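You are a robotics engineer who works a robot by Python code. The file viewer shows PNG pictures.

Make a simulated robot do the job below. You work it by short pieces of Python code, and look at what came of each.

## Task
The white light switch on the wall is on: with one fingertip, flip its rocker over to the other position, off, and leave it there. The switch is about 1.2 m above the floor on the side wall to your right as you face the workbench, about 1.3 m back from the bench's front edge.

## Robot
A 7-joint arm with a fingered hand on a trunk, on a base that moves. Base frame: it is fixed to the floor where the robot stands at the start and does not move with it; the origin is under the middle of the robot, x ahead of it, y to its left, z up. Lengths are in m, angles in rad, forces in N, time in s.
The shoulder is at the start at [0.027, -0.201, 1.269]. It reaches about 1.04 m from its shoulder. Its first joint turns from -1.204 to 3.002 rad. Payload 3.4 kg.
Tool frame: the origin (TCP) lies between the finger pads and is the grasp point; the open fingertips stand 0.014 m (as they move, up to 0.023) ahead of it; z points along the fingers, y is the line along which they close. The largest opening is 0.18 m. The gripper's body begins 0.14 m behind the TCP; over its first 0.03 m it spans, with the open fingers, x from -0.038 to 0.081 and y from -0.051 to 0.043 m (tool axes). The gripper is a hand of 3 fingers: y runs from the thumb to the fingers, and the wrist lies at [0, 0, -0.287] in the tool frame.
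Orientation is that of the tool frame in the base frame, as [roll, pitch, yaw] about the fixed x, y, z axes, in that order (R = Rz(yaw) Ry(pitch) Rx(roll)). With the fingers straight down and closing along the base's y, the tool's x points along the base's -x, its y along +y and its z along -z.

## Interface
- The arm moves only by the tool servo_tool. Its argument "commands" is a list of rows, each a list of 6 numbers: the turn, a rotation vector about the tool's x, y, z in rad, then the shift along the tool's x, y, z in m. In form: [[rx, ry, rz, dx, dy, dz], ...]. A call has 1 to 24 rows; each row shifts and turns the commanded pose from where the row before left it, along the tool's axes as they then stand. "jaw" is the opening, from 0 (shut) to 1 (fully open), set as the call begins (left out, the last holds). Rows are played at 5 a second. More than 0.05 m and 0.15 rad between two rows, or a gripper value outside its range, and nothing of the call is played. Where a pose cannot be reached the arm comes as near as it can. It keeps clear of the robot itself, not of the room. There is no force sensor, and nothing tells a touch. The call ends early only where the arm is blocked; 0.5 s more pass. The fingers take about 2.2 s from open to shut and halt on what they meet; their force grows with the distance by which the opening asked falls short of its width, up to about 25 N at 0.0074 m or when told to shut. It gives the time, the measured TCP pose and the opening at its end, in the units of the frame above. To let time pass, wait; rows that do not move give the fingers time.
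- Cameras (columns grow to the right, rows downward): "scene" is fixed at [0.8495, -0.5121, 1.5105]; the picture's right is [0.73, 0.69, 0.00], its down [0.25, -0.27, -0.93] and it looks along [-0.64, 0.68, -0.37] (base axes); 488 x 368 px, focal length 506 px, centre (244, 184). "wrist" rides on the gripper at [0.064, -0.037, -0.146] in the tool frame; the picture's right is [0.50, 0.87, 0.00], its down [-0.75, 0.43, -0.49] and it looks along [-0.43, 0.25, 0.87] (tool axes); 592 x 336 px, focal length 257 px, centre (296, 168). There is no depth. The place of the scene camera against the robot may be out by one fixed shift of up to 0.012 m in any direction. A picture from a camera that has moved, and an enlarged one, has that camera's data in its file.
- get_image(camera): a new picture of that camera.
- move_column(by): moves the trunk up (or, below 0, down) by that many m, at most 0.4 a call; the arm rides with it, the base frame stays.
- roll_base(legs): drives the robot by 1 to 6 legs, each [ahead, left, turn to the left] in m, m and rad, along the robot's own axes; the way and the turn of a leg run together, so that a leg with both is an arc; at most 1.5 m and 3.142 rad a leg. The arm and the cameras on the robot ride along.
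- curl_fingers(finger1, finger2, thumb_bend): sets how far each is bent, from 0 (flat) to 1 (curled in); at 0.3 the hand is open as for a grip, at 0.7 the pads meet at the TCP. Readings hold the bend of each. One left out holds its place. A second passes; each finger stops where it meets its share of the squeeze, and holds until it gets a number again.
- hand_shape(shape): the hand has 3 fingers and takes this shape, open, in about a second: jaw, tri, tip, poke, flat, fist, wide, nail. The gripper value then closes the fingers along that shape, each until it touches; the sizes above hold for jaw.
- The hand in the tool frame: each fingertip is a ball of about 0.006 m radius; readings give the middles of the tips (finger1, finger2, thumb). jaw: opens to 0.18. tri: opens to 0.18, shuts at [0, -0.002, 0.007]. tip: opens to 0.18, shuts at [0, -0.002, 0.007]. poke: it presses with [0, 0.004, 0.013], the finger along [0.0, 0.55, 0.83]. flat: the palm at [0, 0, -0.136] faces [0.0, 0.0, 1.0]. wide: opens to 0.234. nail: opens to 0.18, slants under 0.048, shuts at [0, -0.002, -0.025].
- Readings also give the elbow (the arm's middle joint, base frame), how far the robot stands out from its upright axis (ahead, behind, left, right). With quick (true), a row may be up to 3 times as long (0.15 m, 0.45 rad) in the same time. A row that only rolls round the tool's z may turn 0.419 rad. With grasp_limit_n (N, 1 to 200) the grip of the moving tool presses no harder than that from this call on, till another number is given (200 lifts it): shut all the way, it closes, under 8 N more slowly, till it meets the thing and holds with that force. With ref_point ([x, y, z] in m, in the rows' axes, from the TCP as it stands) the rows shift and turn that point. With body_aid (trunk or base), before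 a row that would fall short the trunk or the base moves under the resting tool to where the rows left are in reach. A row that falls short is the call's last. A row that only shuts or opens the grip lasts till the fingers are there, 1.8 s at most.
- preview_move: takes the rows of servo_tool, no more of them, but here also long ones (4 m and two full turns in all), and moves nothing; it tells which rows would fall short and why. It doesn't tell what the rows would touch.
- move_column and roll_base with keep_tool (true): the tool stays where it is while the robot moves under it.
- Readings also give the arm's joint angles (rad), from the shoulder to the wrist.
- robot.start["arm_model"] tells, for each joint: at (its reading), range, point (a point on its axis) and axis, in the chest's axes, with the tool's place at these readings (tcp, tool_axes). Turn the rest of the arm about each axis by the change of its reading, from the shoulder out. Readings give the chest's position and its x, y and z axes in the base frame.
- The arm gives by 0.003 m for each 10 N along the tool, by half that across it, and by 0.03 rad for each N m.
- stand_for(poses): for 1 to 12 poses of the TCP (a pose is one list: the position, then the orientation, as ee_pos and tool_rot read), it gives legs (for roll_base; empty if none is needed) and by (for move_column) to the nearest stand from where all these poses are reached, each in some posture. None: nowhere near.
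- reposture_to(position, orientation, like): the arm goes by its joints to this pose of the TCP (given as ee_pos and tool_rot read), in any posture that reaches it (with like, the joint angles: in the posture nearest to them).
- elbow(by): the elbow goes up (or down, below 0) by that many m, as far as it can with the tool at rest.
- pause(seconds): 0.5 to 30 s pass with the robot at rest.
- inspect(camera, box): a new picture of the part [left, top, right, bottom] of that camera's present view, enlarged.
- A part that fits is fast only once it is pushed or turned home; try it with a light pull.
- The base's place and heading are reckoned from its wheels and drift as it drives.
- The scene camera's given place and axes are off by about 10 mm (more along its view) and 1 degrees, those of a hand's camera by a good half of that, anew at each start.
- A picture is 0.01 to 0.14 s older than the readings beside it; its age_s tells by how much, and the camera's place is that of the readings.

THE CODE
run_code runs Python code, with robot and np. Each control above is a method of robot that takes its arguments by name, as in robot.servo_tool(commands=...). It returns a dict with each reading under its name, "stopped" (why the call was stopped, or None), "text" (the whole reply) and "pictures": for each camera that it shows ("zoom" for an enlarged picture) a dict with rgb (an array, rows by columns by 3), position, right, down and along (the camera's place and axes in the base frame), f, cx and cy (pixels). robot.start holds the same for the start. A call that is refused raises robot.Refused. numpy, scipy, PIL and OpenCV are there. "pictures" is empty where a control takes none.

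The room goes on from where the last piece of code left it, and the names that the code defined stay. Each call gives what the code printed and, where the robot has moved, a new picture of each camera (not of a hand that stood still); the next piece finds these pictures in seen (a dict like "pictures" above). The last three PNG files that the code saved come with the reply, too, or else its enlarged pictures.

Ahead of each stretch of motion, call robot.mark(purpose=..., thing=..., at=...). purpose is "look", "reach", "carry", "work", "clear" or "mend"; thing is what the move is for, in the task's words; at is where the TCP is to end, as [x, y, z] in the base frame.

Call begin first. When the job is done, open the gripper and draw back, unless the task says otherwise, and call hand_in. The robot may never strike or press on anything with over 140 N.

Request:
begin()

```text
The code runs in /workdir/runs/start0.
t: 0.0
ee_pos: [0.3355, -0.2302, 1.3003]
tool_rot: [3.14, 0.003, 3.14]
finger_gap: 0.1798
shape: jaw
bend: [0.3, 0.3, 0.3]
fingertips: [[0.0832, 0.0478, 0.0066], [-0.0825, 0.0476, 0.0077], [-0.0005, -0.0958, 0.0079]]
joint angles: [0.07, 2.456, 0.358, 1.934, -0.618, 1.541, 2.072]
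elbow: [0.0411, -0.4349, 1.5766]
trunk travel left (down, up): [-0.375, 0.167]
robot x, y, heading: [0.0009, -0.0027, 0.001]
stands out: [0.428, 0.269, 0.267, 0.528]
chest position: [0.0092, -0.0051, 1.2685]
chest axes: [[0.9997, 0.0001, -0.0254], [0.0, 1.0, 0.0044], [0.0254, -0.0044, 0.9997]]
at 0 s; pictures: scene, wrist
```

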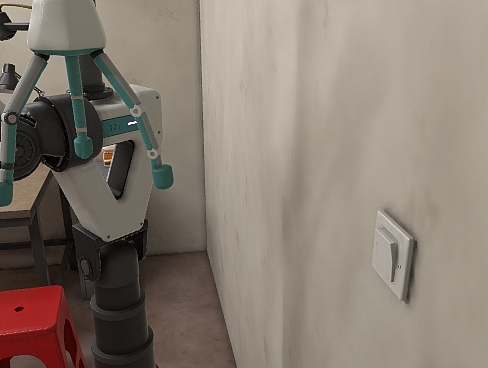

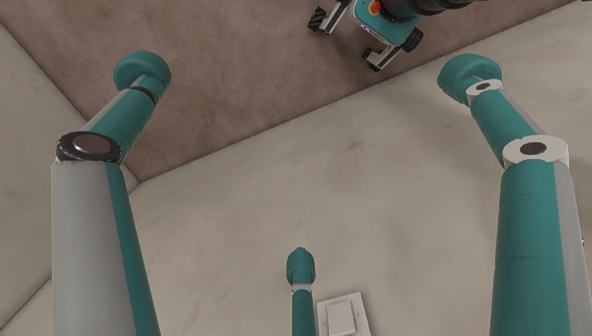

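```python
import json
s=robot.start
print({k:v for k,v in s.items() if k not in('pictures','text')})
for c,p in s['pictures'].items():
    print(c,{k:v for k,v in p.items() if k!='rgb'})
z1=robot.inspect(camera='scene',box=[345,195,445,315])
z2=robot.inspect(camera='wrist',box=[295,270,395,336])
for z in (z1,z2):
    print({k:v for k,v in z['pictures']['zoom'].items() if k!='rgb'}, z['pictures']['zoom']['rgb'].shape)
```

```text
{'stopped': None, 't': 0.0, 'ee_pos': [0.3355, -0.2302, 1.3003], 'tool_rot': [3.14, 0.003, 3.14], 'finger_gap': 0.1798, 'shape': 'jaw', 'bend': [0.3, 0.3, 0.3], 'fingertips': [[0.0832, 0.0478, 0.0066], [-0.0825, 0.0476, 0.0077], [-0.0005, -0.0958, 0.0079]], 'joint angles': [0.07, 2.456, 0.358, 1.934, -0.618, 1.541, 2.072], 'elbow': [0.0411, -0.4349, 1.5766], 'trunk travel left (down, up)': [-0.375, 0.167], 'robot x, y, heading': [0.0009, -0.0027, 0.001], 'stands out': [0.428, 0.269, 0.267, 0.528], 'chest position': [0.0092, -0.0051, 1.2685], 'chest axes': [[0.9997, 0.0001, -0.0254], [0.0, 1.0, 0.0044], [0.0254, -0.0044, 0.9997]], 'arm_model': {'at': [0.06912, 2.4562, 0.35692, 1.93365, -0.61785, 1.54113, 2.07118], 'range': [[-1.15192, 2.96706], [-0.40143, 2.56563], [-2.56563, 2.56563], [0.03491, 2.51327], [-2.86234, 2.86234], [-2.00713, 2.00713], [-3.00197, 3.00197]], 'point': [[0.0182, -0.1204, 0.0011], [0.0182, -0.1953, 0.0014], [0.0119, -0.268, 0.0909], [0.0266, -0.4288, 0.3088], [0.1353, -0.3904, 0.3344], [0.3159, -0.2168, 0.3312], [0.3174, -0.2171, 0.2762]], 'axis': [[-0.0001, -1.0, 0.0044], [-0.9975, -0.0002, -0.0705], [-0.0547, -0.6295, 0.775], [-0.3903, 0.7279, 0.5637], [0.8786, 0.4775, -0.0082], [-0.4775, 0.8784, -0.019], [0.0278, -0.0065, -0.9996]], 'slides': [False, False, False, False, False, False, False], 'tcp': [0.3239, -0.2186, 0.0441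], 'tool_axes': [[-0.9996, 0.0022, -0.0279], [0.0023, 1.0, -0.0064], [0.0278, -0.0065, -0.9996]]}}
scene {'position': array([ 0.8495, -0.5121,  1.5105]), 'right': array([0.7262, 0.6875, 0.    ]), 'down': array([ 0.2525, -0.2667, -0.9301]), 'along': array([-0.6394,  0.6754, -0.3673]), 'f': 505.5, 'cx': 244.0, 'cy': 184.0, 'age_s': 0.022}
wrist {'position': array([ 0.2715, -0.2681,  1.4474]), 'right': array([-4.990e-01,  8.666e-01,  8.000e-04]), 'down': array([0.754 , 0.4337, 0.4934]), 'along': array([ 0.4273,  0.2468, -0.8698]), 'f': 257.1, 'cx': 296.0, 'cy': 168.0, 'age_s': 0.045}
{'position': array([ 0.8495, -0.5121,  1.5105]), 'right': array([0.7262, 0.6875, 0.    ]), 'down': array([ 0.2525, -0.2667, -0.9301]), 'along': array([-0.6394,  0.6754, -0.3673]), 'f': 1550.3, 'cx': -219.1, 'cy': -33.7, 'age_s': 0.022} (368, 488, 3)
{'position': array([ 0.2715, -0.2681,  1.4474]), 'right': array([-4.990e-01,  8.666e-01,  8.000e-04]), 'down': array([0.754 , 0.4337, 0.4934]), 'along': array([ 0.4273,  0.2468, -0.8698]), 'f': 1309.0, 'cx': 46.5, 'cy': -519.3, 'age_s': 0.045} (336, 592, 3)
at 0 s; pictures: 002_zoom.png, 003_zoom.png
```

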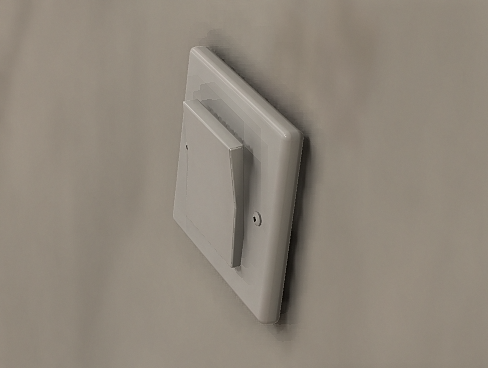

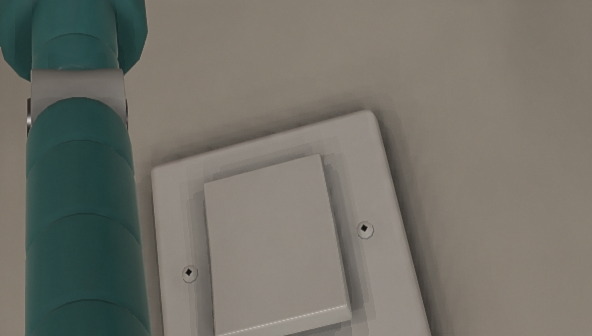

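```python
from PIL import Image
z1=robot.inspect(camera='scene',box=[355,200,435,310])['pictures']['zoom']
z2=robot.inspect(camera='wrist',box=[305,280,385,336])['pictures']['zoom']
import cv2
def save(p,name,k=2,crop=None,gain=1.0):
    a=p['rgb']
    if crop: a=a[crop[1]:crop[3],crop[0]:crop[2]]
    a=cv2.resize(a,None,fx=k,fy=k,interpolation=cv2.INTER_CUBIC)
    a=np.clip(a.astype(float)*gain,0,255).astype(np.uint8)
    Image.fromarray(a).save(name)
save(z1,'a.png',3,(130,0,360,368),1.4);save(z2,'b.png',2,None,1.4)
for z in (z1,z2): print({k:v for k,v in z.items() if k!='rgb'})
```

```text
{'position': array([ 0.8495, -0.5121,  1.5105]), 'right': array([0.7262, 0.6875, 0.    ]), 'down': array([ 0.2525, -0.2667, -0.9301]), 'along': array([-0.6394,  0.6754, -0.3673]), 'f': 1691.2, 'cx': -261.2, 'cy': -53.5, 'age_s': 0.022}
{'position': array([ 0.2715, -0.2681,  1.4474]), 'right': array([-4.990e-01,  8.666e-01,  8.000e-04]), 'down': array([0.754 , 0.4337, 0.4934]), 'along': array([ 0.4273,  0.2468, -0.8698]), 'f': 1542.8, 'cx': 2.0, 'cy': -672.0, 'age_s': 0.045}
at 0 s; pictures: a.png, b.png
```

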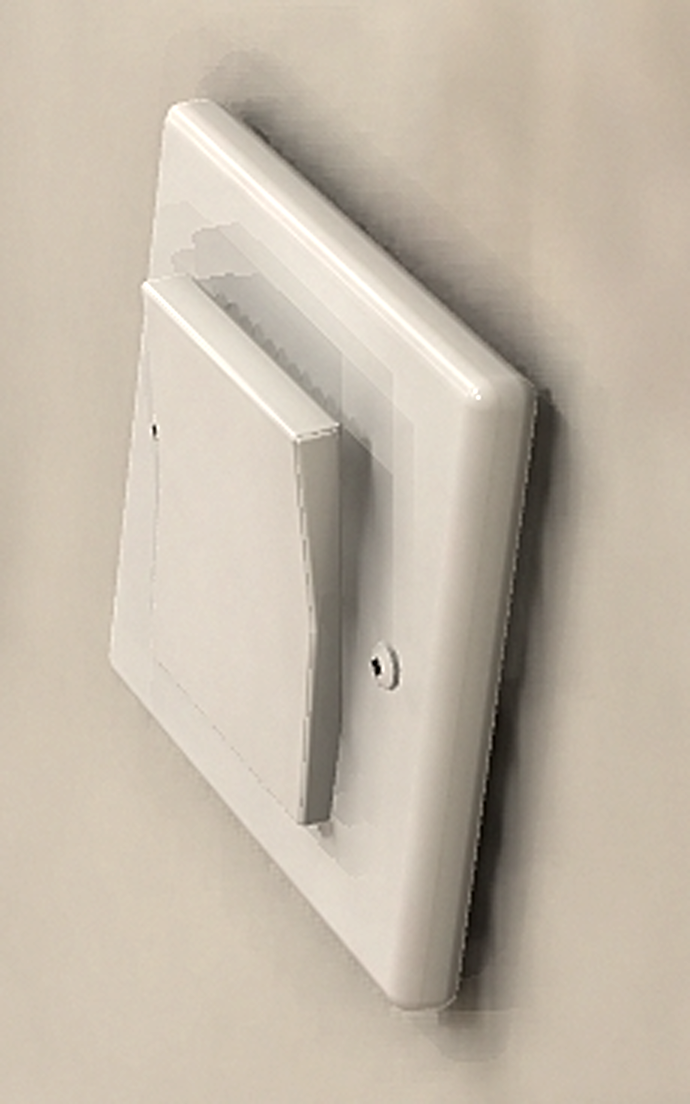

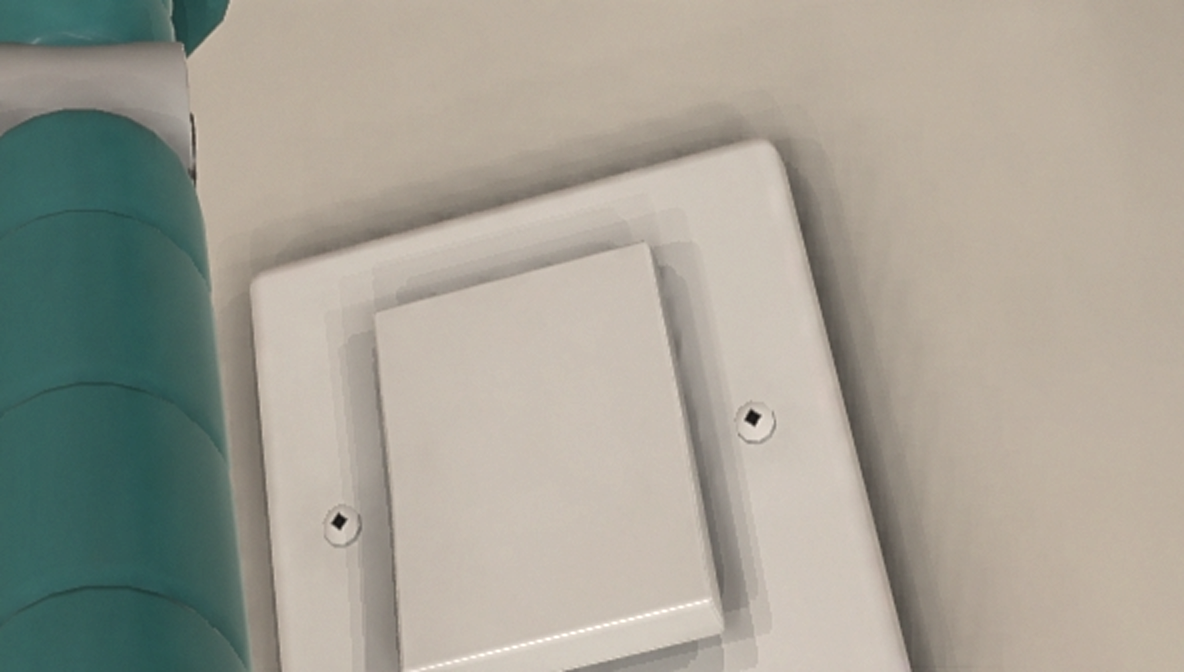

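```python
def ray(p,u,v):
    d=p['along']+p['right']*(u-p['cx'])/p['f']+p['down']*(v-p['cy'])/p['f']
    return np.array(p['position']),d/np.linalg.norm(d)
def tri(rs):
    A=np.zeros((3,3));b=np.zeros(3)
    for o,d in rs:
        M=np.eye(3)-np.outer(d,d);A+=M;b+=M@o
    x=np.linalg.solve(A,b)
    return x,[np.linalg.norm(np.cross(x-o,d)) for o,d in rs]
pts={'scrN':((377,665),(339,521)),'scrF':((154,430),(752,417)),'tN':((297,439),(403,672)),'tF':((145,290),(709,600)),'bN':((301,823),(376,314)),'bF':((156,662),(646,242))}
P={}
for k,(a,b) in pts.items():
    x,e=tri([ray(z1,a[0]/3+130,a[1]/3),ray(z2,b[0]/2,b[1]/2)])
    P[k]=x;print(k,x.round(4),np.round(e,4))
for a,b in (('scrN','scrF'),('tN','tF'),('bN','bF'),('tN','bN'),('tF','bF')):
    d=P[b]-P[a];print(a,b,d.round(4),np.linalg.norm(d).round(4),np.degrees(np.arctan2(d[1],d[0])))
# wall direction from floor line in wrist picture
w=s['pictures']['wrist'];sc=s['pictures']['scene']
def floor(p,u,v,z=0):
    o,d=ray(p,u,v);return o+d*(z-o[2])/d[2]
a=floor(w,141,182);b=floor(w,430,63);c=floor(w,570,4);print(a,b,c,np.degrees(np.arctan2(*(c-a)[[1,0]])))
a=floor(sc,207,252);b=floor(sc,236,367);print(a,b,np.degrees(np.arctan2(*(a-b)[[1,0]])))
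save(w,'w.png',2);save(sc,'s.png',2)
```

```text
scrN [ 0.6257 -0.0107  1.2025] [0.0007 0.0007]
scrF [0.577  0.0236 1.2026] [0.001 0.001]
tN [ 0.6131 -0.012   1.2282] [0.0007 0.0007]
tF [0.5796 0.0121 1.2279] [0.0012 0.0012]
bN [ 0.6172 -0.007   1.1758] [0.001 0.001]
bF [0.5843 0.0171 1.1749] [0.0016 0.0016]
scrN scrF [-0.0487  0.0343  0.0001] 0.0596 144.8513259760396
tN tF [-0.0334  0.0241 -0.0004] 0.0412 144.24624970639618
bN bF [-0.0329  0.0241 -0.001 ] 0.0408 143.7575564840349
tN bN [ 0.0042  0.005  -0.0524] 0.0528 49.937101552244975
tF bF [ 0.0047  0.0051 -0.053 ] 0.0534 47.362391091538385
[ 1.59152843e+00 -7.00626750e-01 -2.22044605e-16] [0.08131472 0.43654576 0.        ] [-0.44440558  0.82473111  0.        ] 143.1587983237418
[-1.17073112  1.29528892  0.        ] [-0.35090367  0.70651141  0.        ] 144.31513311146654
at 0 s; pictures: w.png, s.png
```

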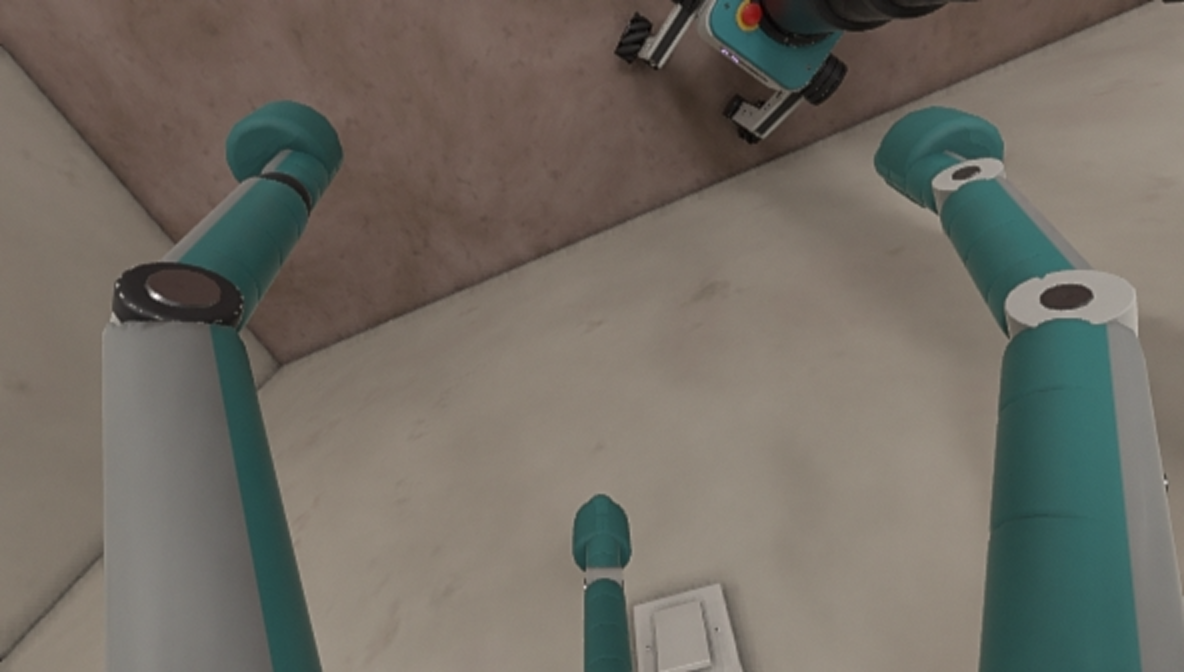

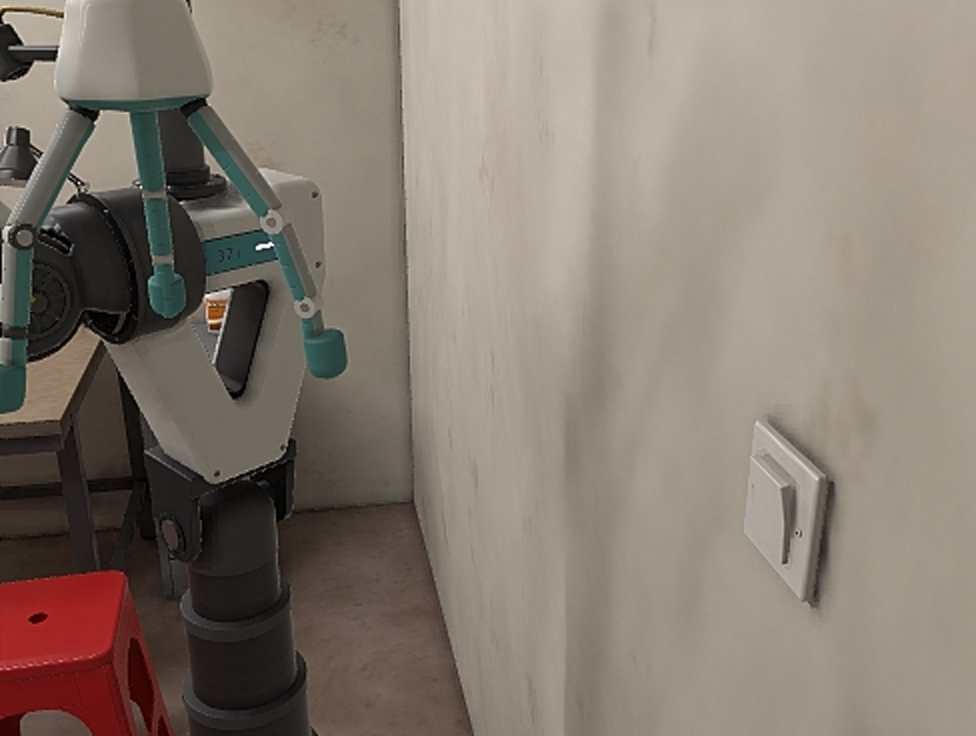

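```python
from scipy.spatial.transform import Rotation as Rot
th=np.radians(54.2); n=np.array([np.cos(th),np.sin(th),0]); up=np.array([0,0,1.]); lat=np.cross(up,n)
top=(P['tN']+P['tF'])/2
press=top+np.array([0,0,-0.009])+n*0.002
print(press)
robot.mark(purpose='reach',thing='light switch rocker',at=(press-n*0.06).round(3).tolist())
r=robot.hand_shape(shape='poke')
print(r['text'])
```

```text
[0.59751823 0.00167787 1.21904646]
t: 1.6
ee_pos: [0.3354, -0.2302, 1.3002]
tool_rot: [3.139, 0.001, 3.14]
finger_gap: 0.0003
shape: poke
bend: [0.74, 0.74, 0.7]
fingertips: [[0.0119, 0.0069, -0.0408], [-0.012, 0.0068, -0.0412], [0.0009, 0.0075, 0.0069]]
joint angles: [0.068, 2.456, 0.356, 1.934, -0.618, 1.541, 2.072]
elbow: [0.0418, -0.4333, 1.5728]
trunk travel left (down, up): [-0.375, 0.167]
robot x, y, heading: [0.0009, -0.0027, 0.001]
stands out: [0.42, 0.269, 0.267, 0.528]
chest position: [0.0092, -0.0052, 1.2685]
chest axes: [[0.9997, 0.0001, -0.0254], [0.0, 1.0, 0.0045], [0.0254, -0.0045, 0.9997]]
at 2 s; pictures: scene, wrist
```

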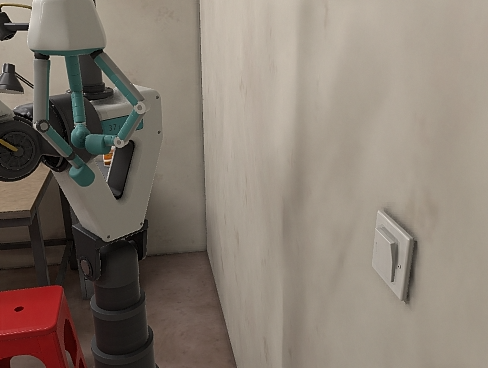

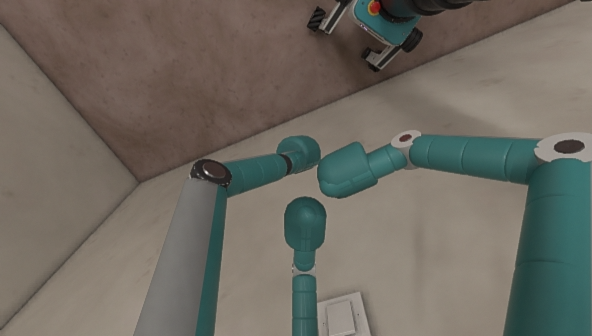

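```python
def Rof(r): return Rot.from_euler('xyz',r['tool_rot']).as_matrix()
tilt=np.radians(30)
zt=n*np.cos(tilt)-up*np.sin(tilt); yt=n*np.sin(tilt)+up*np.cos(tilt); xt=np.cross(yt,zt)
Rg=np.c_[xt,yt,zt]
tip=np.array(r['fingertips'][2])
def tcp_for(contact,gap,R=Rg): # ball surface 'gap' before contact point
    return contact-n*(gap+0.006)-R@tip
def rows_to(p0,R0,p1,R1,N,ease=True):
    rv=Rot.from_matrix(R0.T@R1).as_rotvec()
    ts=np.linspace(0,1,N+1)
    if ease: ts=0.5*ts+0.5*(3*ts**2-2*ts**3)
    rows=[];pp,RR=np.array(p0),R0
    for t in ts[1:]:
        p=np.array(p0)+(np.array(p1)-p0)*t;R=R0@Rot.from_rotvec(rv*t).as_matrix()
        rows.append(list(Rot.from_matrix(RR.T@R).as_rotvec())+list(RR.T@(p-pp)));pp,RR=p,R
    return np.array(rows).tolist()
pre=tcp_for(press,0.04)
rows=rows_to(np.array(r['ee_pos']),Rof(r),pre,Rg,12)
print(pre,np.abs(np.linalg.norm(np.array(rows)[:,:3],axis=1)).max(),np.linalg.norm(np.array(rows)[:,3:],axis=1).max())
pv=robot.preview_move(commands=rows+[[0,0,0]+list(Rg.T@n*0.048)])
print(pv['text'])
```

```text
[ 0.56565109 -0.04404559  1.21600127] 0.12442524944991384 0.031887339254249684
every row is in reach
fingertips at the last pose, as now bent (base frame): [[0.564, -0.023, 1.245], [0.584, -0.037, 1.245], [0.599, 0.004, 1.221]]
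at 2 s; pictures: scene, wrist
```

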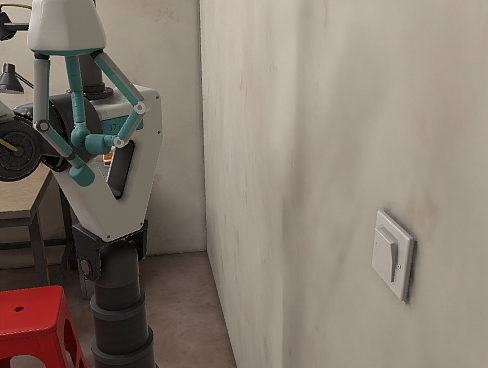

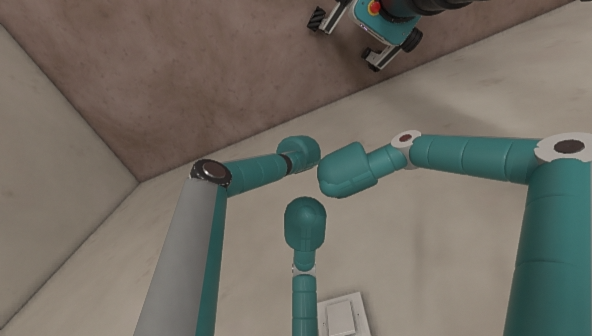

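```python
robot.mark(purpose='reach',thing='light switch rocker',at=pre.round(3).tolist())
r=robot.servo_tool(commands=rows)
print(r['text'])
print(Rot.from_matrix(Rg).as_euler('xyz'))
```

```text
t: 5.4
ee_pos: [0.5639, -0.042, 1.2169]
tool_rot: [2.093, 0.0, 2.511]
finger_gap: 0.0003
shape: poke
bend: [0.74, 0.74, 0.7]
fingertips: [[0.014, 0.008, -0.0458], [-0.0141, 0.0077, -0.046], [-0.0003, 0.0, 0.006]]
joint angles: [-0.588, 2.197, 0.536, 2.098, -0.51, 0.187, 2.386]
elbow: [0.1868, -0.5036, 1.4476]
joints allow a turn about the tool's z of: [2.443, -5.934]
trunk travel left (down, up): [-0.375, 0.167]
robot x, y, heading: [0.0009, -0.0027, 0.001]
stands out: [0.602, 0.268, 0.267, 0.597]
chest position: [0.0104, -0.0051, 1.2684]
chest axes: [[0.9997, 0.0002, -0.0263], [0.0, 1.0, 0.0048], [0.0263, -0.0048, 0.9996]]
[ 2.09439510e+00 -2.22044605e-16  2.51676478e+00]
at 5 s; pictures: scene, wrist
```

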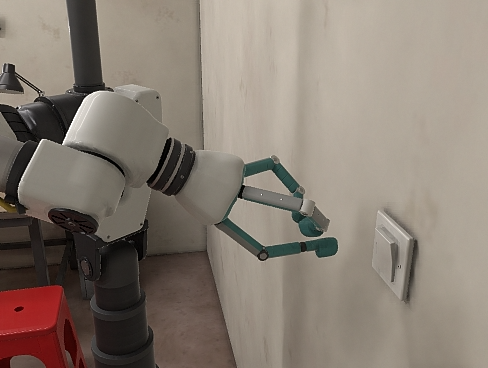

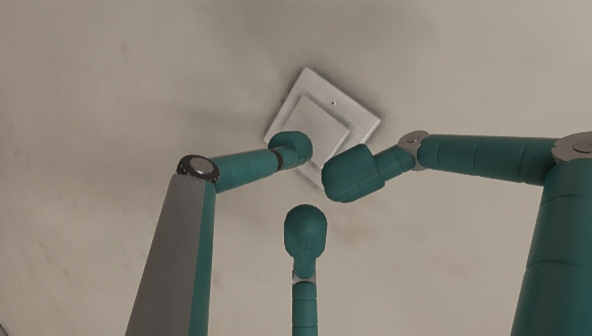

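```python
z3=robot.inspect(camera='wrist',box=[245,55,405,205])['pictures']['zoom']
z4=robot.inspect(camera='scene',box=[290,195,430,310])['pictures']['zoom']
def proj(p,x):
    d=np.array(x)-p['position'];a=d@p['along'];return np.array([p['cx']+p['f']*(d@p['right'])/a,p['cy']+p['f']*(d@p['down'])/a])
tipw=np.array(r['ee_pos'])+Rof(r)@np.array(r['fingertips'][2]);print(tipw)
def ann(p,name,pts,k=2,gain=1.3):
    a=cv2.resize(p['rgb'],None,fx=k,fy=k,interpolation=cv2.INTER_CUBIC)
    a=np.clip(a.astype(float)*gain,0,255).astype(np.uint8).copy()
    for nm,x in pts.items():
        u=proj(p,x)*k;cv2.circle(a,(int(u[0]),int(u[1])),3,(255,0,0),-1);cv2.putText(a,nm,(int(u[0])+5,int(u[1])),0,0.45,(255,0,0),1)
    Image.fromarray(a).save(name)
Q=dict(P);Q['tip']=tipw;Q['press']=press
ann(z3,'a.png',Q,3);ann(z4,'b.png',Q,2)
```

```text
[ 0.56720854 -0.03797669  1.21390725]
at 5 s; pictures: a.png, b.png
```

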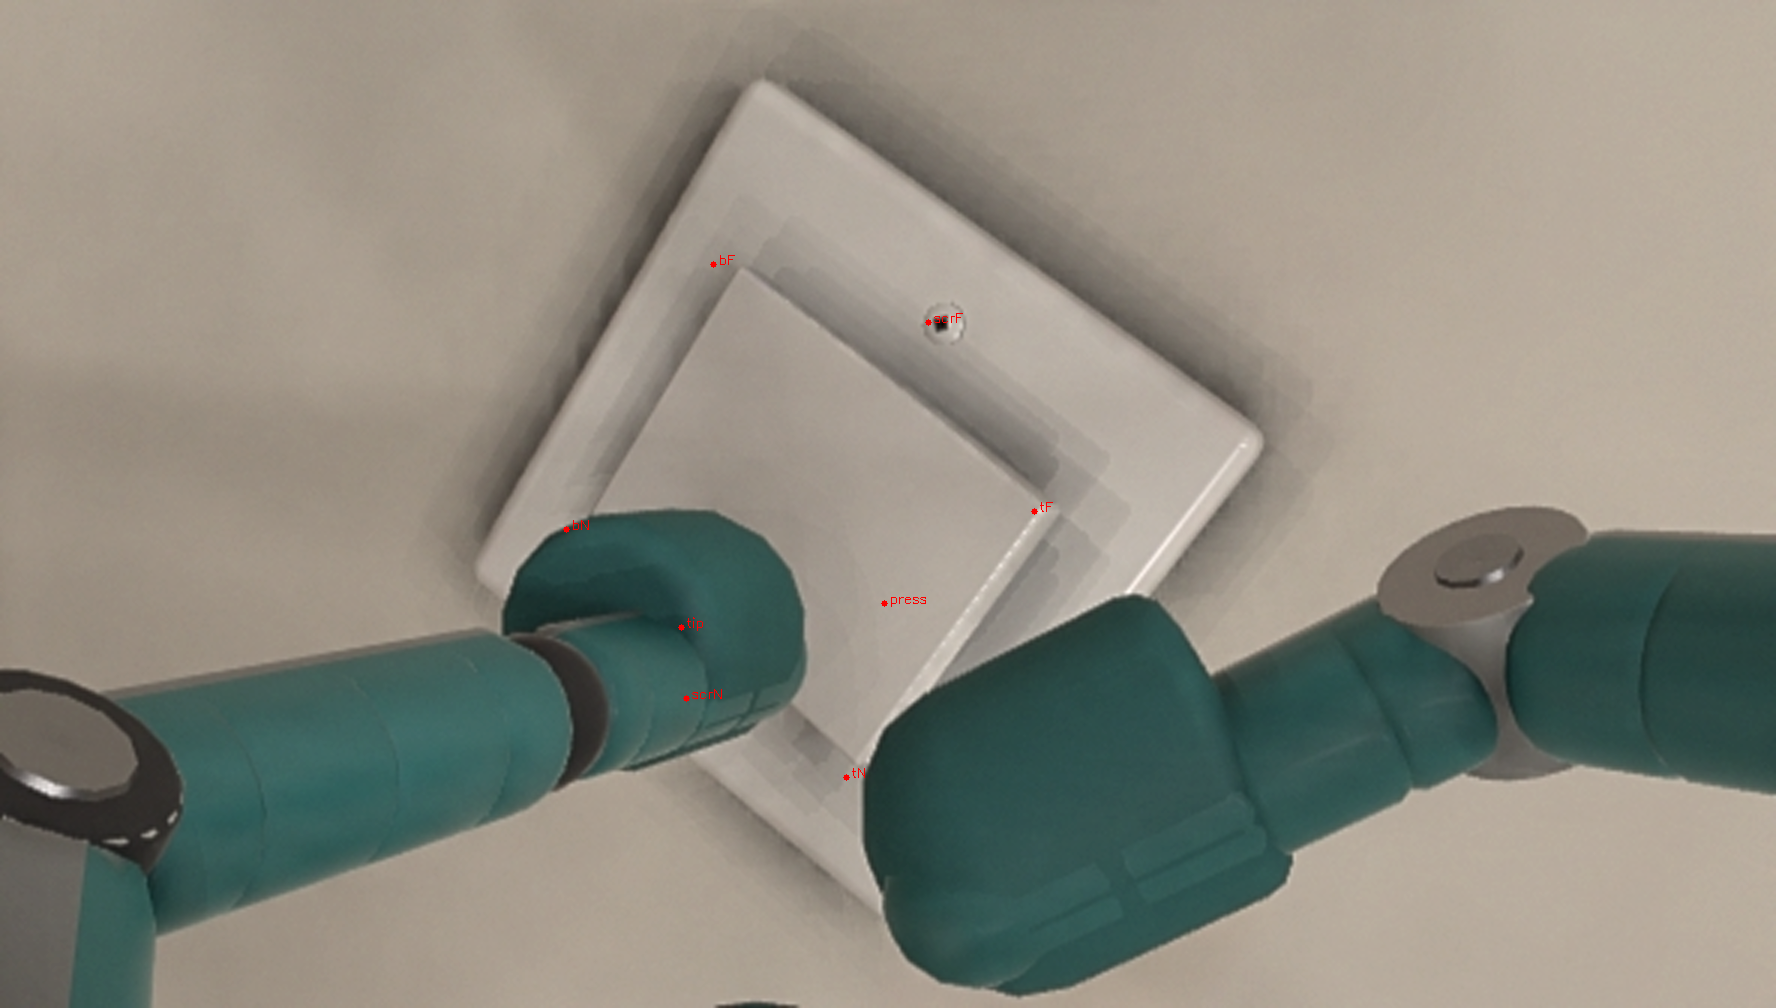

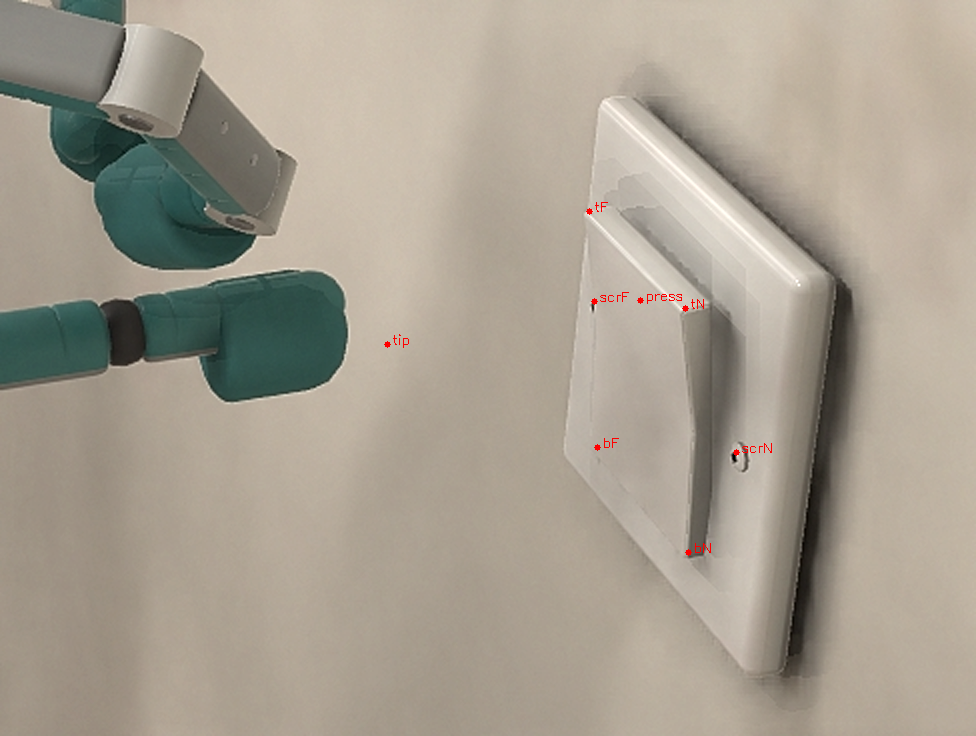

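```python
o3={'scrF':(941,324),'bF':(742,267),'tF':(1042,503),'tN':(856,762)}
P2={}
for k,u in o3.items():
    b=pts[k][1]
    x,e=tri([ray(z3,u[0]/3,u[1]/3),ray(z2,b[0]/2,b[1]/2)]);P2[k]=x
    print(k,x.round(4),np.round(e,4),'n',(x@n).round(4),(P[k]@n).round(4),'lat',(x@lat).round(4),(P[k]@lat).round(4))
# scene camera shifted so that the tip fits
for uv in ((322,325),(318,335)):
    o,d=ray(z4,uv[0]/2,uv[1]/2); sh=(tipw-o)-d*((tipw-o)@d); print('shift',sh.round(4))
    for k,u in o3.items():
        a=pts[k][0];o1,d1=ray(z1,a[0]/3+130,a[1]/3)
        x,e=tri([(o1+sh,d1),ray(z3,u[0]/3,u[1]/3)]);print(k,x.round(4),np.round(e,4),'n',(x@n).round(4),'lat',(x@lat).round(4))
print('tip n',tipw@n,'lat',tipw@lat)
z5=robot.inspect(camera='scene',box=[295,215,355,275])['pictures']['zoom']
```

```text
scrF [0.5761 0.0234 1.2042] [0.0002 0.0002] n 0.356 0.3566 lat -0.4535 -0.4542
bF [0.5789 0.0138 1.1807] [0.0007 0.0007] n 0.3498 0.3557 lat -0.4614 -0.4639
tF [0.5816 0.0149 1.2274] [0.0004 0.0004] n 0.3523 0.3489 lat -0.463 -0.4631
tN [ 0.6159 -0.0085  1.227 ] [0.0009 0.0009] n 0.3534 0.3489 lat -0.5045 -0.5042
shift [ 0.0111  0.0056 -0.0021]
scrF [0.586  0.0326 1.1991] [0.0015 0.0015] n 0.3693 lat -0.4562
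bF [0.5933 0.0265 1.1711] [0.0022 0.0022] n 0.3685 lat -0.4657
tF [0.5886 0.0209 1.2244] [0.0016 0.0016] n 0.3613 lat -0.4652
tN [ 0.6228 -0.0039  1.225 ] [0.001 0.001] n 0.3612 lat -0.5074
shift [ 0.0111  0.0067 -0.0004]
scrF [0.5862 0.0333 1.1999] [0.0005 0.0005] n 0.3699 lat -0.4559
bF [0.5933 0.0271 1.1719] [0.0012 0.0012] n 0.3691 lat -0.4653
tF [0.5888 0.0216 1.2253] [0.0006 0.0006] n 0.362 lat -0.4649
tN [ 0.6229 -0.0032  1.2259] [0. 0.] n 0.3617 lat -0.5071
tip n 0.3009914693644514 lat -0.48225708350754165
at 5 s; pictures: 014_zoom.png
```

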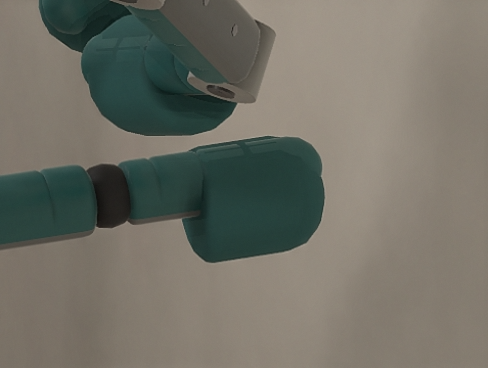

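```python
o,d=ray(z5,293,166); sh=(tipw-o)-d*((tipw-o)@d); print('shift',sh.round(4))
P3={}
for k,u in o3.items():
    a=pts[k][0];o1,d1=ray(z1,a[0]/3+130,a[1]/3)
    x,e=tri([(o1+sh,d1),ray(z3,u[0]/3,u[1]/3)]);P3[k]=x;print(k,x.round(4),np.round(e,4),'n',(x@n).round(4),'lat',(x@lat).round(4))
z6=robot.inspect(camera='wrist',box=[255,115,395,265])['pictures']['zoom']
F={f'f{i}':np.array(r['ee_pos'])+Rof(r)@np.array(t) for i,t in enumerate(r['fingertips'])}
a=cv2.resize(z6['rgb'],None,fx=3,fy=3,interpolation=cv2.INTER_CUBIC);a=np.clip(a*1.8,0,255).astype(np.uint8).copy()
for k,x in F.items():
    u=proj(z6,x)*3;rad=3*z6['f']*0.006/((x-z6['position'])@z6['along']);cv2.circle(a,(int(u[0]),int(u[1])),int(rad),(255,0,0),1)
Image.fromarray(a).save('a.png')
```

```text
shift [ 0.0135  0.0048 -0.006 ]
scrF [0.5879 0.0333 1.1966] [0.0035 0.0035] n 0.3709 lat -0.4573
bF [0.5953 0.0273 1.1684] [0.0041 0.0041] n 0.3704 lat -0.4669
tF [0.5905 0.0214 1.2222] [0.0037 0.0037] n 0.3627 lat -0.4664
tN [ 0.6249 -0.0036  1.2229] [0.0031 0.0031] n 0.3626 lat -0.5089
at 5 s; pictures: a.png
```

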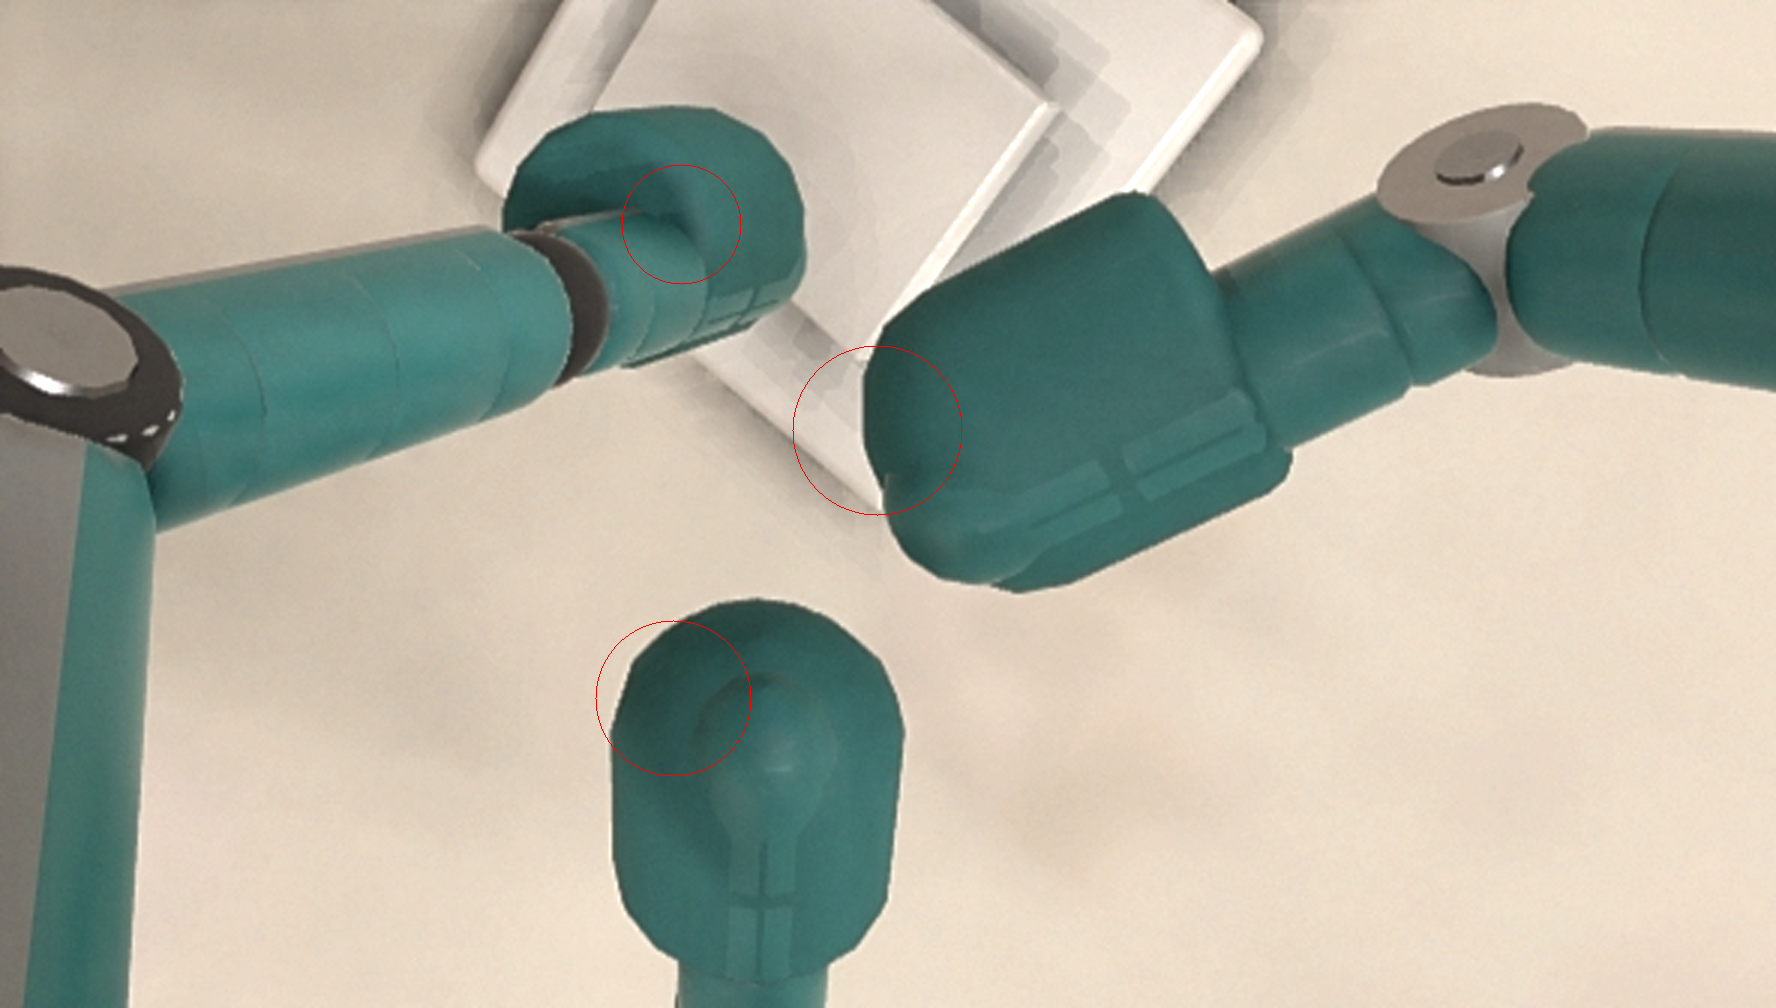

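```python
shs=[]
for k,uv in (('f0',(968,497)),('f1',(765,750))):
    o,d=ray(z6,uv[0]/3,uv[1]/3);x=F[k];shs.append((x-o)-d*((x-o)@d))
shw=np.mean(shs,0);print(np.round(shs,4))
P4={}
for k,u in o3.items():
    a=pts[k][0];o1,d1=ray(z1,a[0]/3+130,a[1]/3);o2,d2=ray(z3,u[0]/3,u[1]/3)
    x,e=tri([(o1+sh,d1),(o2+shw,d2)]);P4[k]=x;print(k,x.round(4),np.round(e,4),'n',(x@n).round(4),'lat',(x@lat).round(4))
print('tip',tipw,tipw@n,tipw@lat)
```

```text
[[-0.0001 -0.0005 -0.0078]
 [ 0.0002 -0.0017 -0.0077]]
scrF [0.5873 0.0336 1.1922] [0.0001 0.0001] n 0.3708 lat -0.4567
bF [0.5944 0.0274 1.1641] [0.0005 0.0005] n 0.3699 lat -0.4661
tF [0.59   0.0219 1.2178] [0. 0.] n 0.3629 lat -0.4658
tN [ 0.6243 -0.0032  1.2185] [0.0006 0.0006] n 0.3626 lat -0.5082
tip [ 0.56720854 -0.03797669  1.21390725] 0.3009914693644514 -0.48225708350754165
at 5 s; pictures: none, as the robot has not moved
```

```python
Rc=Rg
dn=[0.012,0.018,0.014,0.008,0.005,0.004,0.0035]
side=[0.35,0.45,0.2,0,0,0,0]
off=lat*(-0.0047)+up*(-0.0024)
rows=[[0,0,0]+list(Rc.T@(n*a+off*b)) for a,b in zip(dn,side)]
end=np.array(r['ee_pos'])+n*sum(dn)+off
robot.mark(purpose='work',thing='light switch rocker',at=end.round(3).tolist())
r=robot.servo_tool(commands=rows)
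print(r['text'],end)
tipw=np.array(r['ee_pos'])+Rof(r)@np.array(r['fingertips'][2]);print('tip',tipw,tipw@n,tipw@lat)
z7=robot.inspect(camera='scene',box=[345,200,435,310])['pictures']['zoom']
save(z7,'a.png',3,(80,0,400,368),1.4)
```

```text
t: 7.1
ee_pos: [0.6056, 0.0047, 1.2169]
tool_rot: [2.095, -0.001, 2.514]
finger_gap: 0.0003
shape: poke
bend: [0.74, 0.74, 0.7]
fingertips: [[0.014, 0.008, -0.0458], [-0.0141, 0.0077, -0.046], [-0.0003, 0.0, 0.006]]
joint angles: [-0.728, 2.351, 0.651, 1.984, -0.421, 0.134, 2.368]
elbow: [0.2374, -0.4632, 1.4579]
joints allow a turn about the tool's z of: [2.269, -5.934]
trunk travel left (down, up): [-0.375, 0.167]
robot x, y, heading: [0.0009, -0.0028, 0.001]
stands out: [0.644, 0.268, 0.267, 0.554]
chest position: [0.0103, -0.0055, 1.2684]
chest axes: [[0.9997, 0.0, -0.0262], [0.0002, 1.0, 0.0051], [0.0262, -0.0051, 0.9996]] [0.60544177 0.00756432 1.2145    ]
tip [0.60889051 0.00873013 1.21389656] 0.36325586371816065 -0.4887423044675738
at 7 s; pictures: scene, wrist, a.png
```

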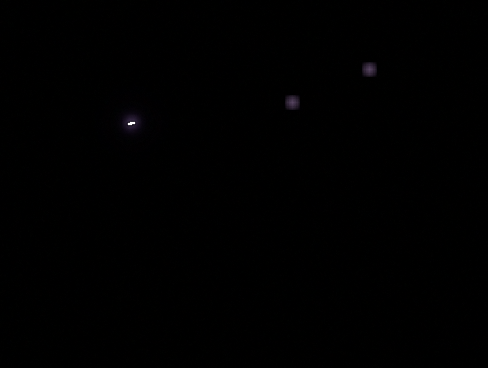

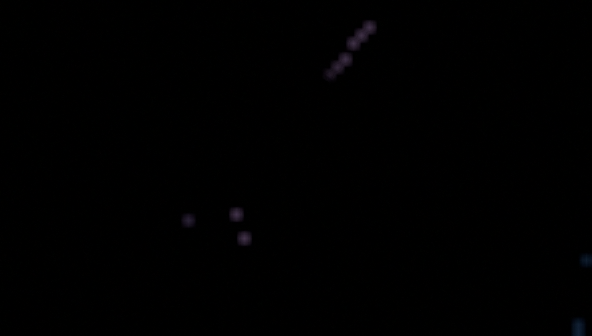

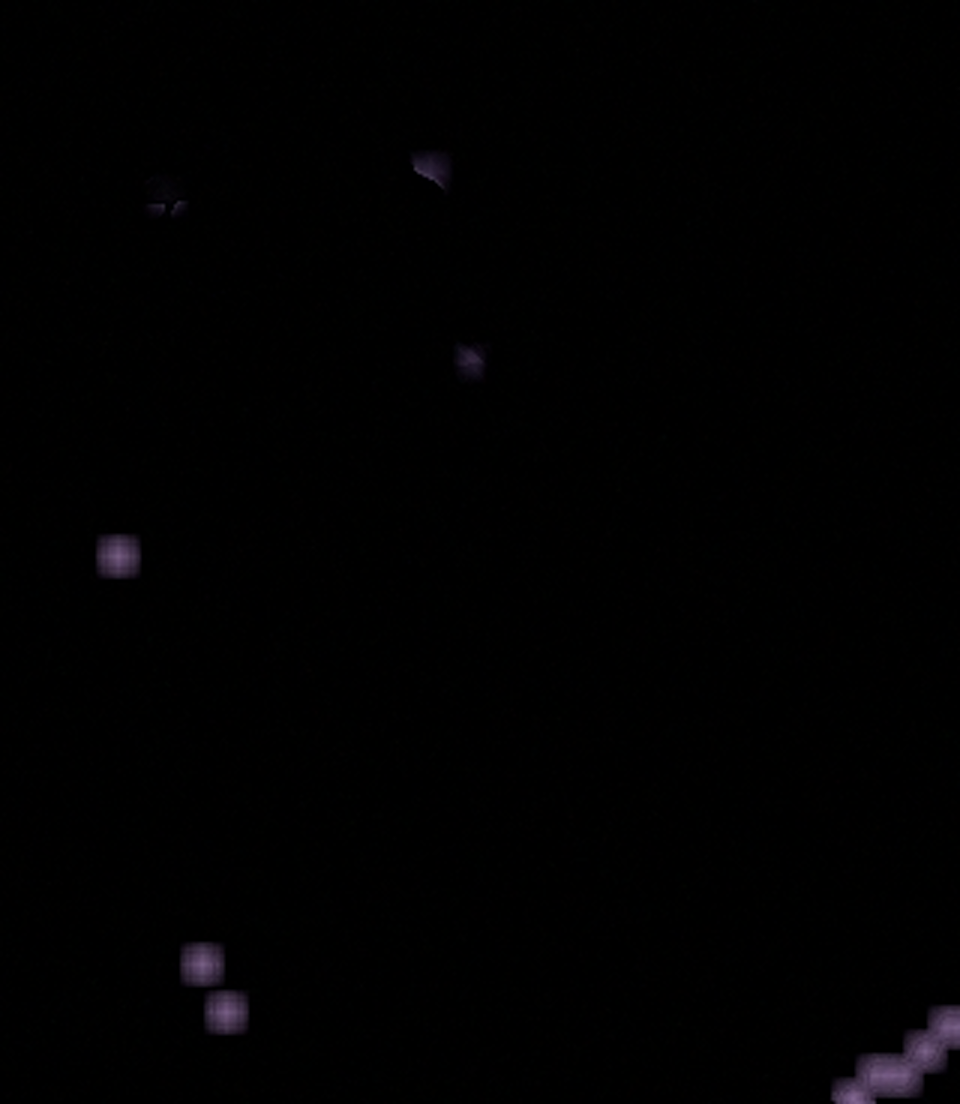

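```python
back=[0.012,0.025,0.035,0.035,0.025,0.012]
end=np.array(r['ee_pos'])-n*sum(back)
robot.mark(purpose='clear',thing='light switch rocker',at=end.round(3).tolist())
r=robot.servo_tool(commands=[[0,0,0]+list(Rg.T@(-n*a)) for a in back])
print(r['stopped'],r['ee_pos'])
r=robot.hand_shape(shape='jaw')
print(r['text'])
acc=np.mean([robot.inspect(camera='scene',box=[355,200,435,310])['pictures']['zoom']['rgb'].astype(float) for _ in range(3)],0)
g=cv2.GaussianBlur(acc.mean(2),(0,0),2.5);print(np.percentile(g,[1,50,99]))
lo,hi=np.percentile(g,[1,97]);Image.fromarray(cv2.resize(np.clip((g-lo)/(hi-lo+1e-6)*255,0,255).astype(np.uint8),None,fx=2,fy=2)).save('a.png')
```

```text
None [0.5229, -0.1097, 1.2156]
t: 9.7
ee_pos: [0.5231, -0.1097, 1.2155]
tool_rot: [2.098, 0.0, 2.513]
finger_gap: 0.1761
shape: jaw
bend: [0.32, 0.32, 0.3]
fingertips: [[0.0794, 0.0466, 0.0079], [-0.0787, 0.0467, 0.0079], [0.0001, -0.0962, 0.0071]]
joint angles: [-0.374, 1.976, 0.354, 2.161, -0.646, 0.344, 2.395]
elbow: [0.1163, -0.548, 1.4092]
trunk travel left (down, up): [-0.375, 0.167]
robot x, y, heading: [0.0009, -0.0027, 0.001]
stands out: [0.615, 0.269, 0.267, 0.643]
chest position: [0.0096, -0.006, 1.2698]
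chest axes: [[0.9997, 0.0001, -0.0255], [0.0, 1.0, 0.0053], [0.0255, -0.0053, 0.9997]]
[ 0.21049362  0.28953591 39.63000963]
at 10 s; pictures: scene, wrist, a.png
```

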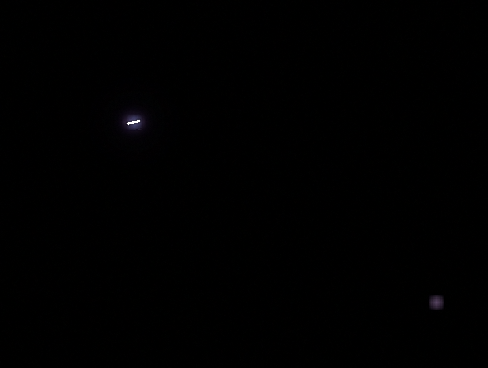

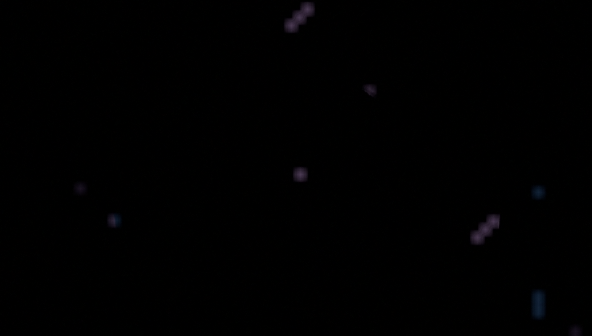

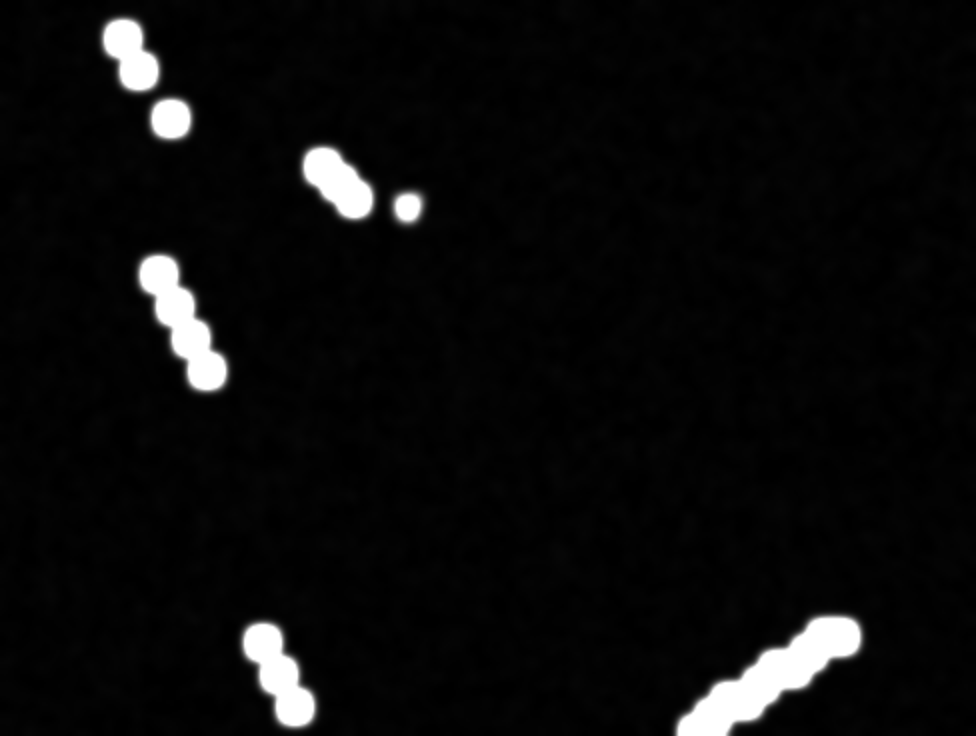

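Request:
hand_in()

```text
Handed in.
```

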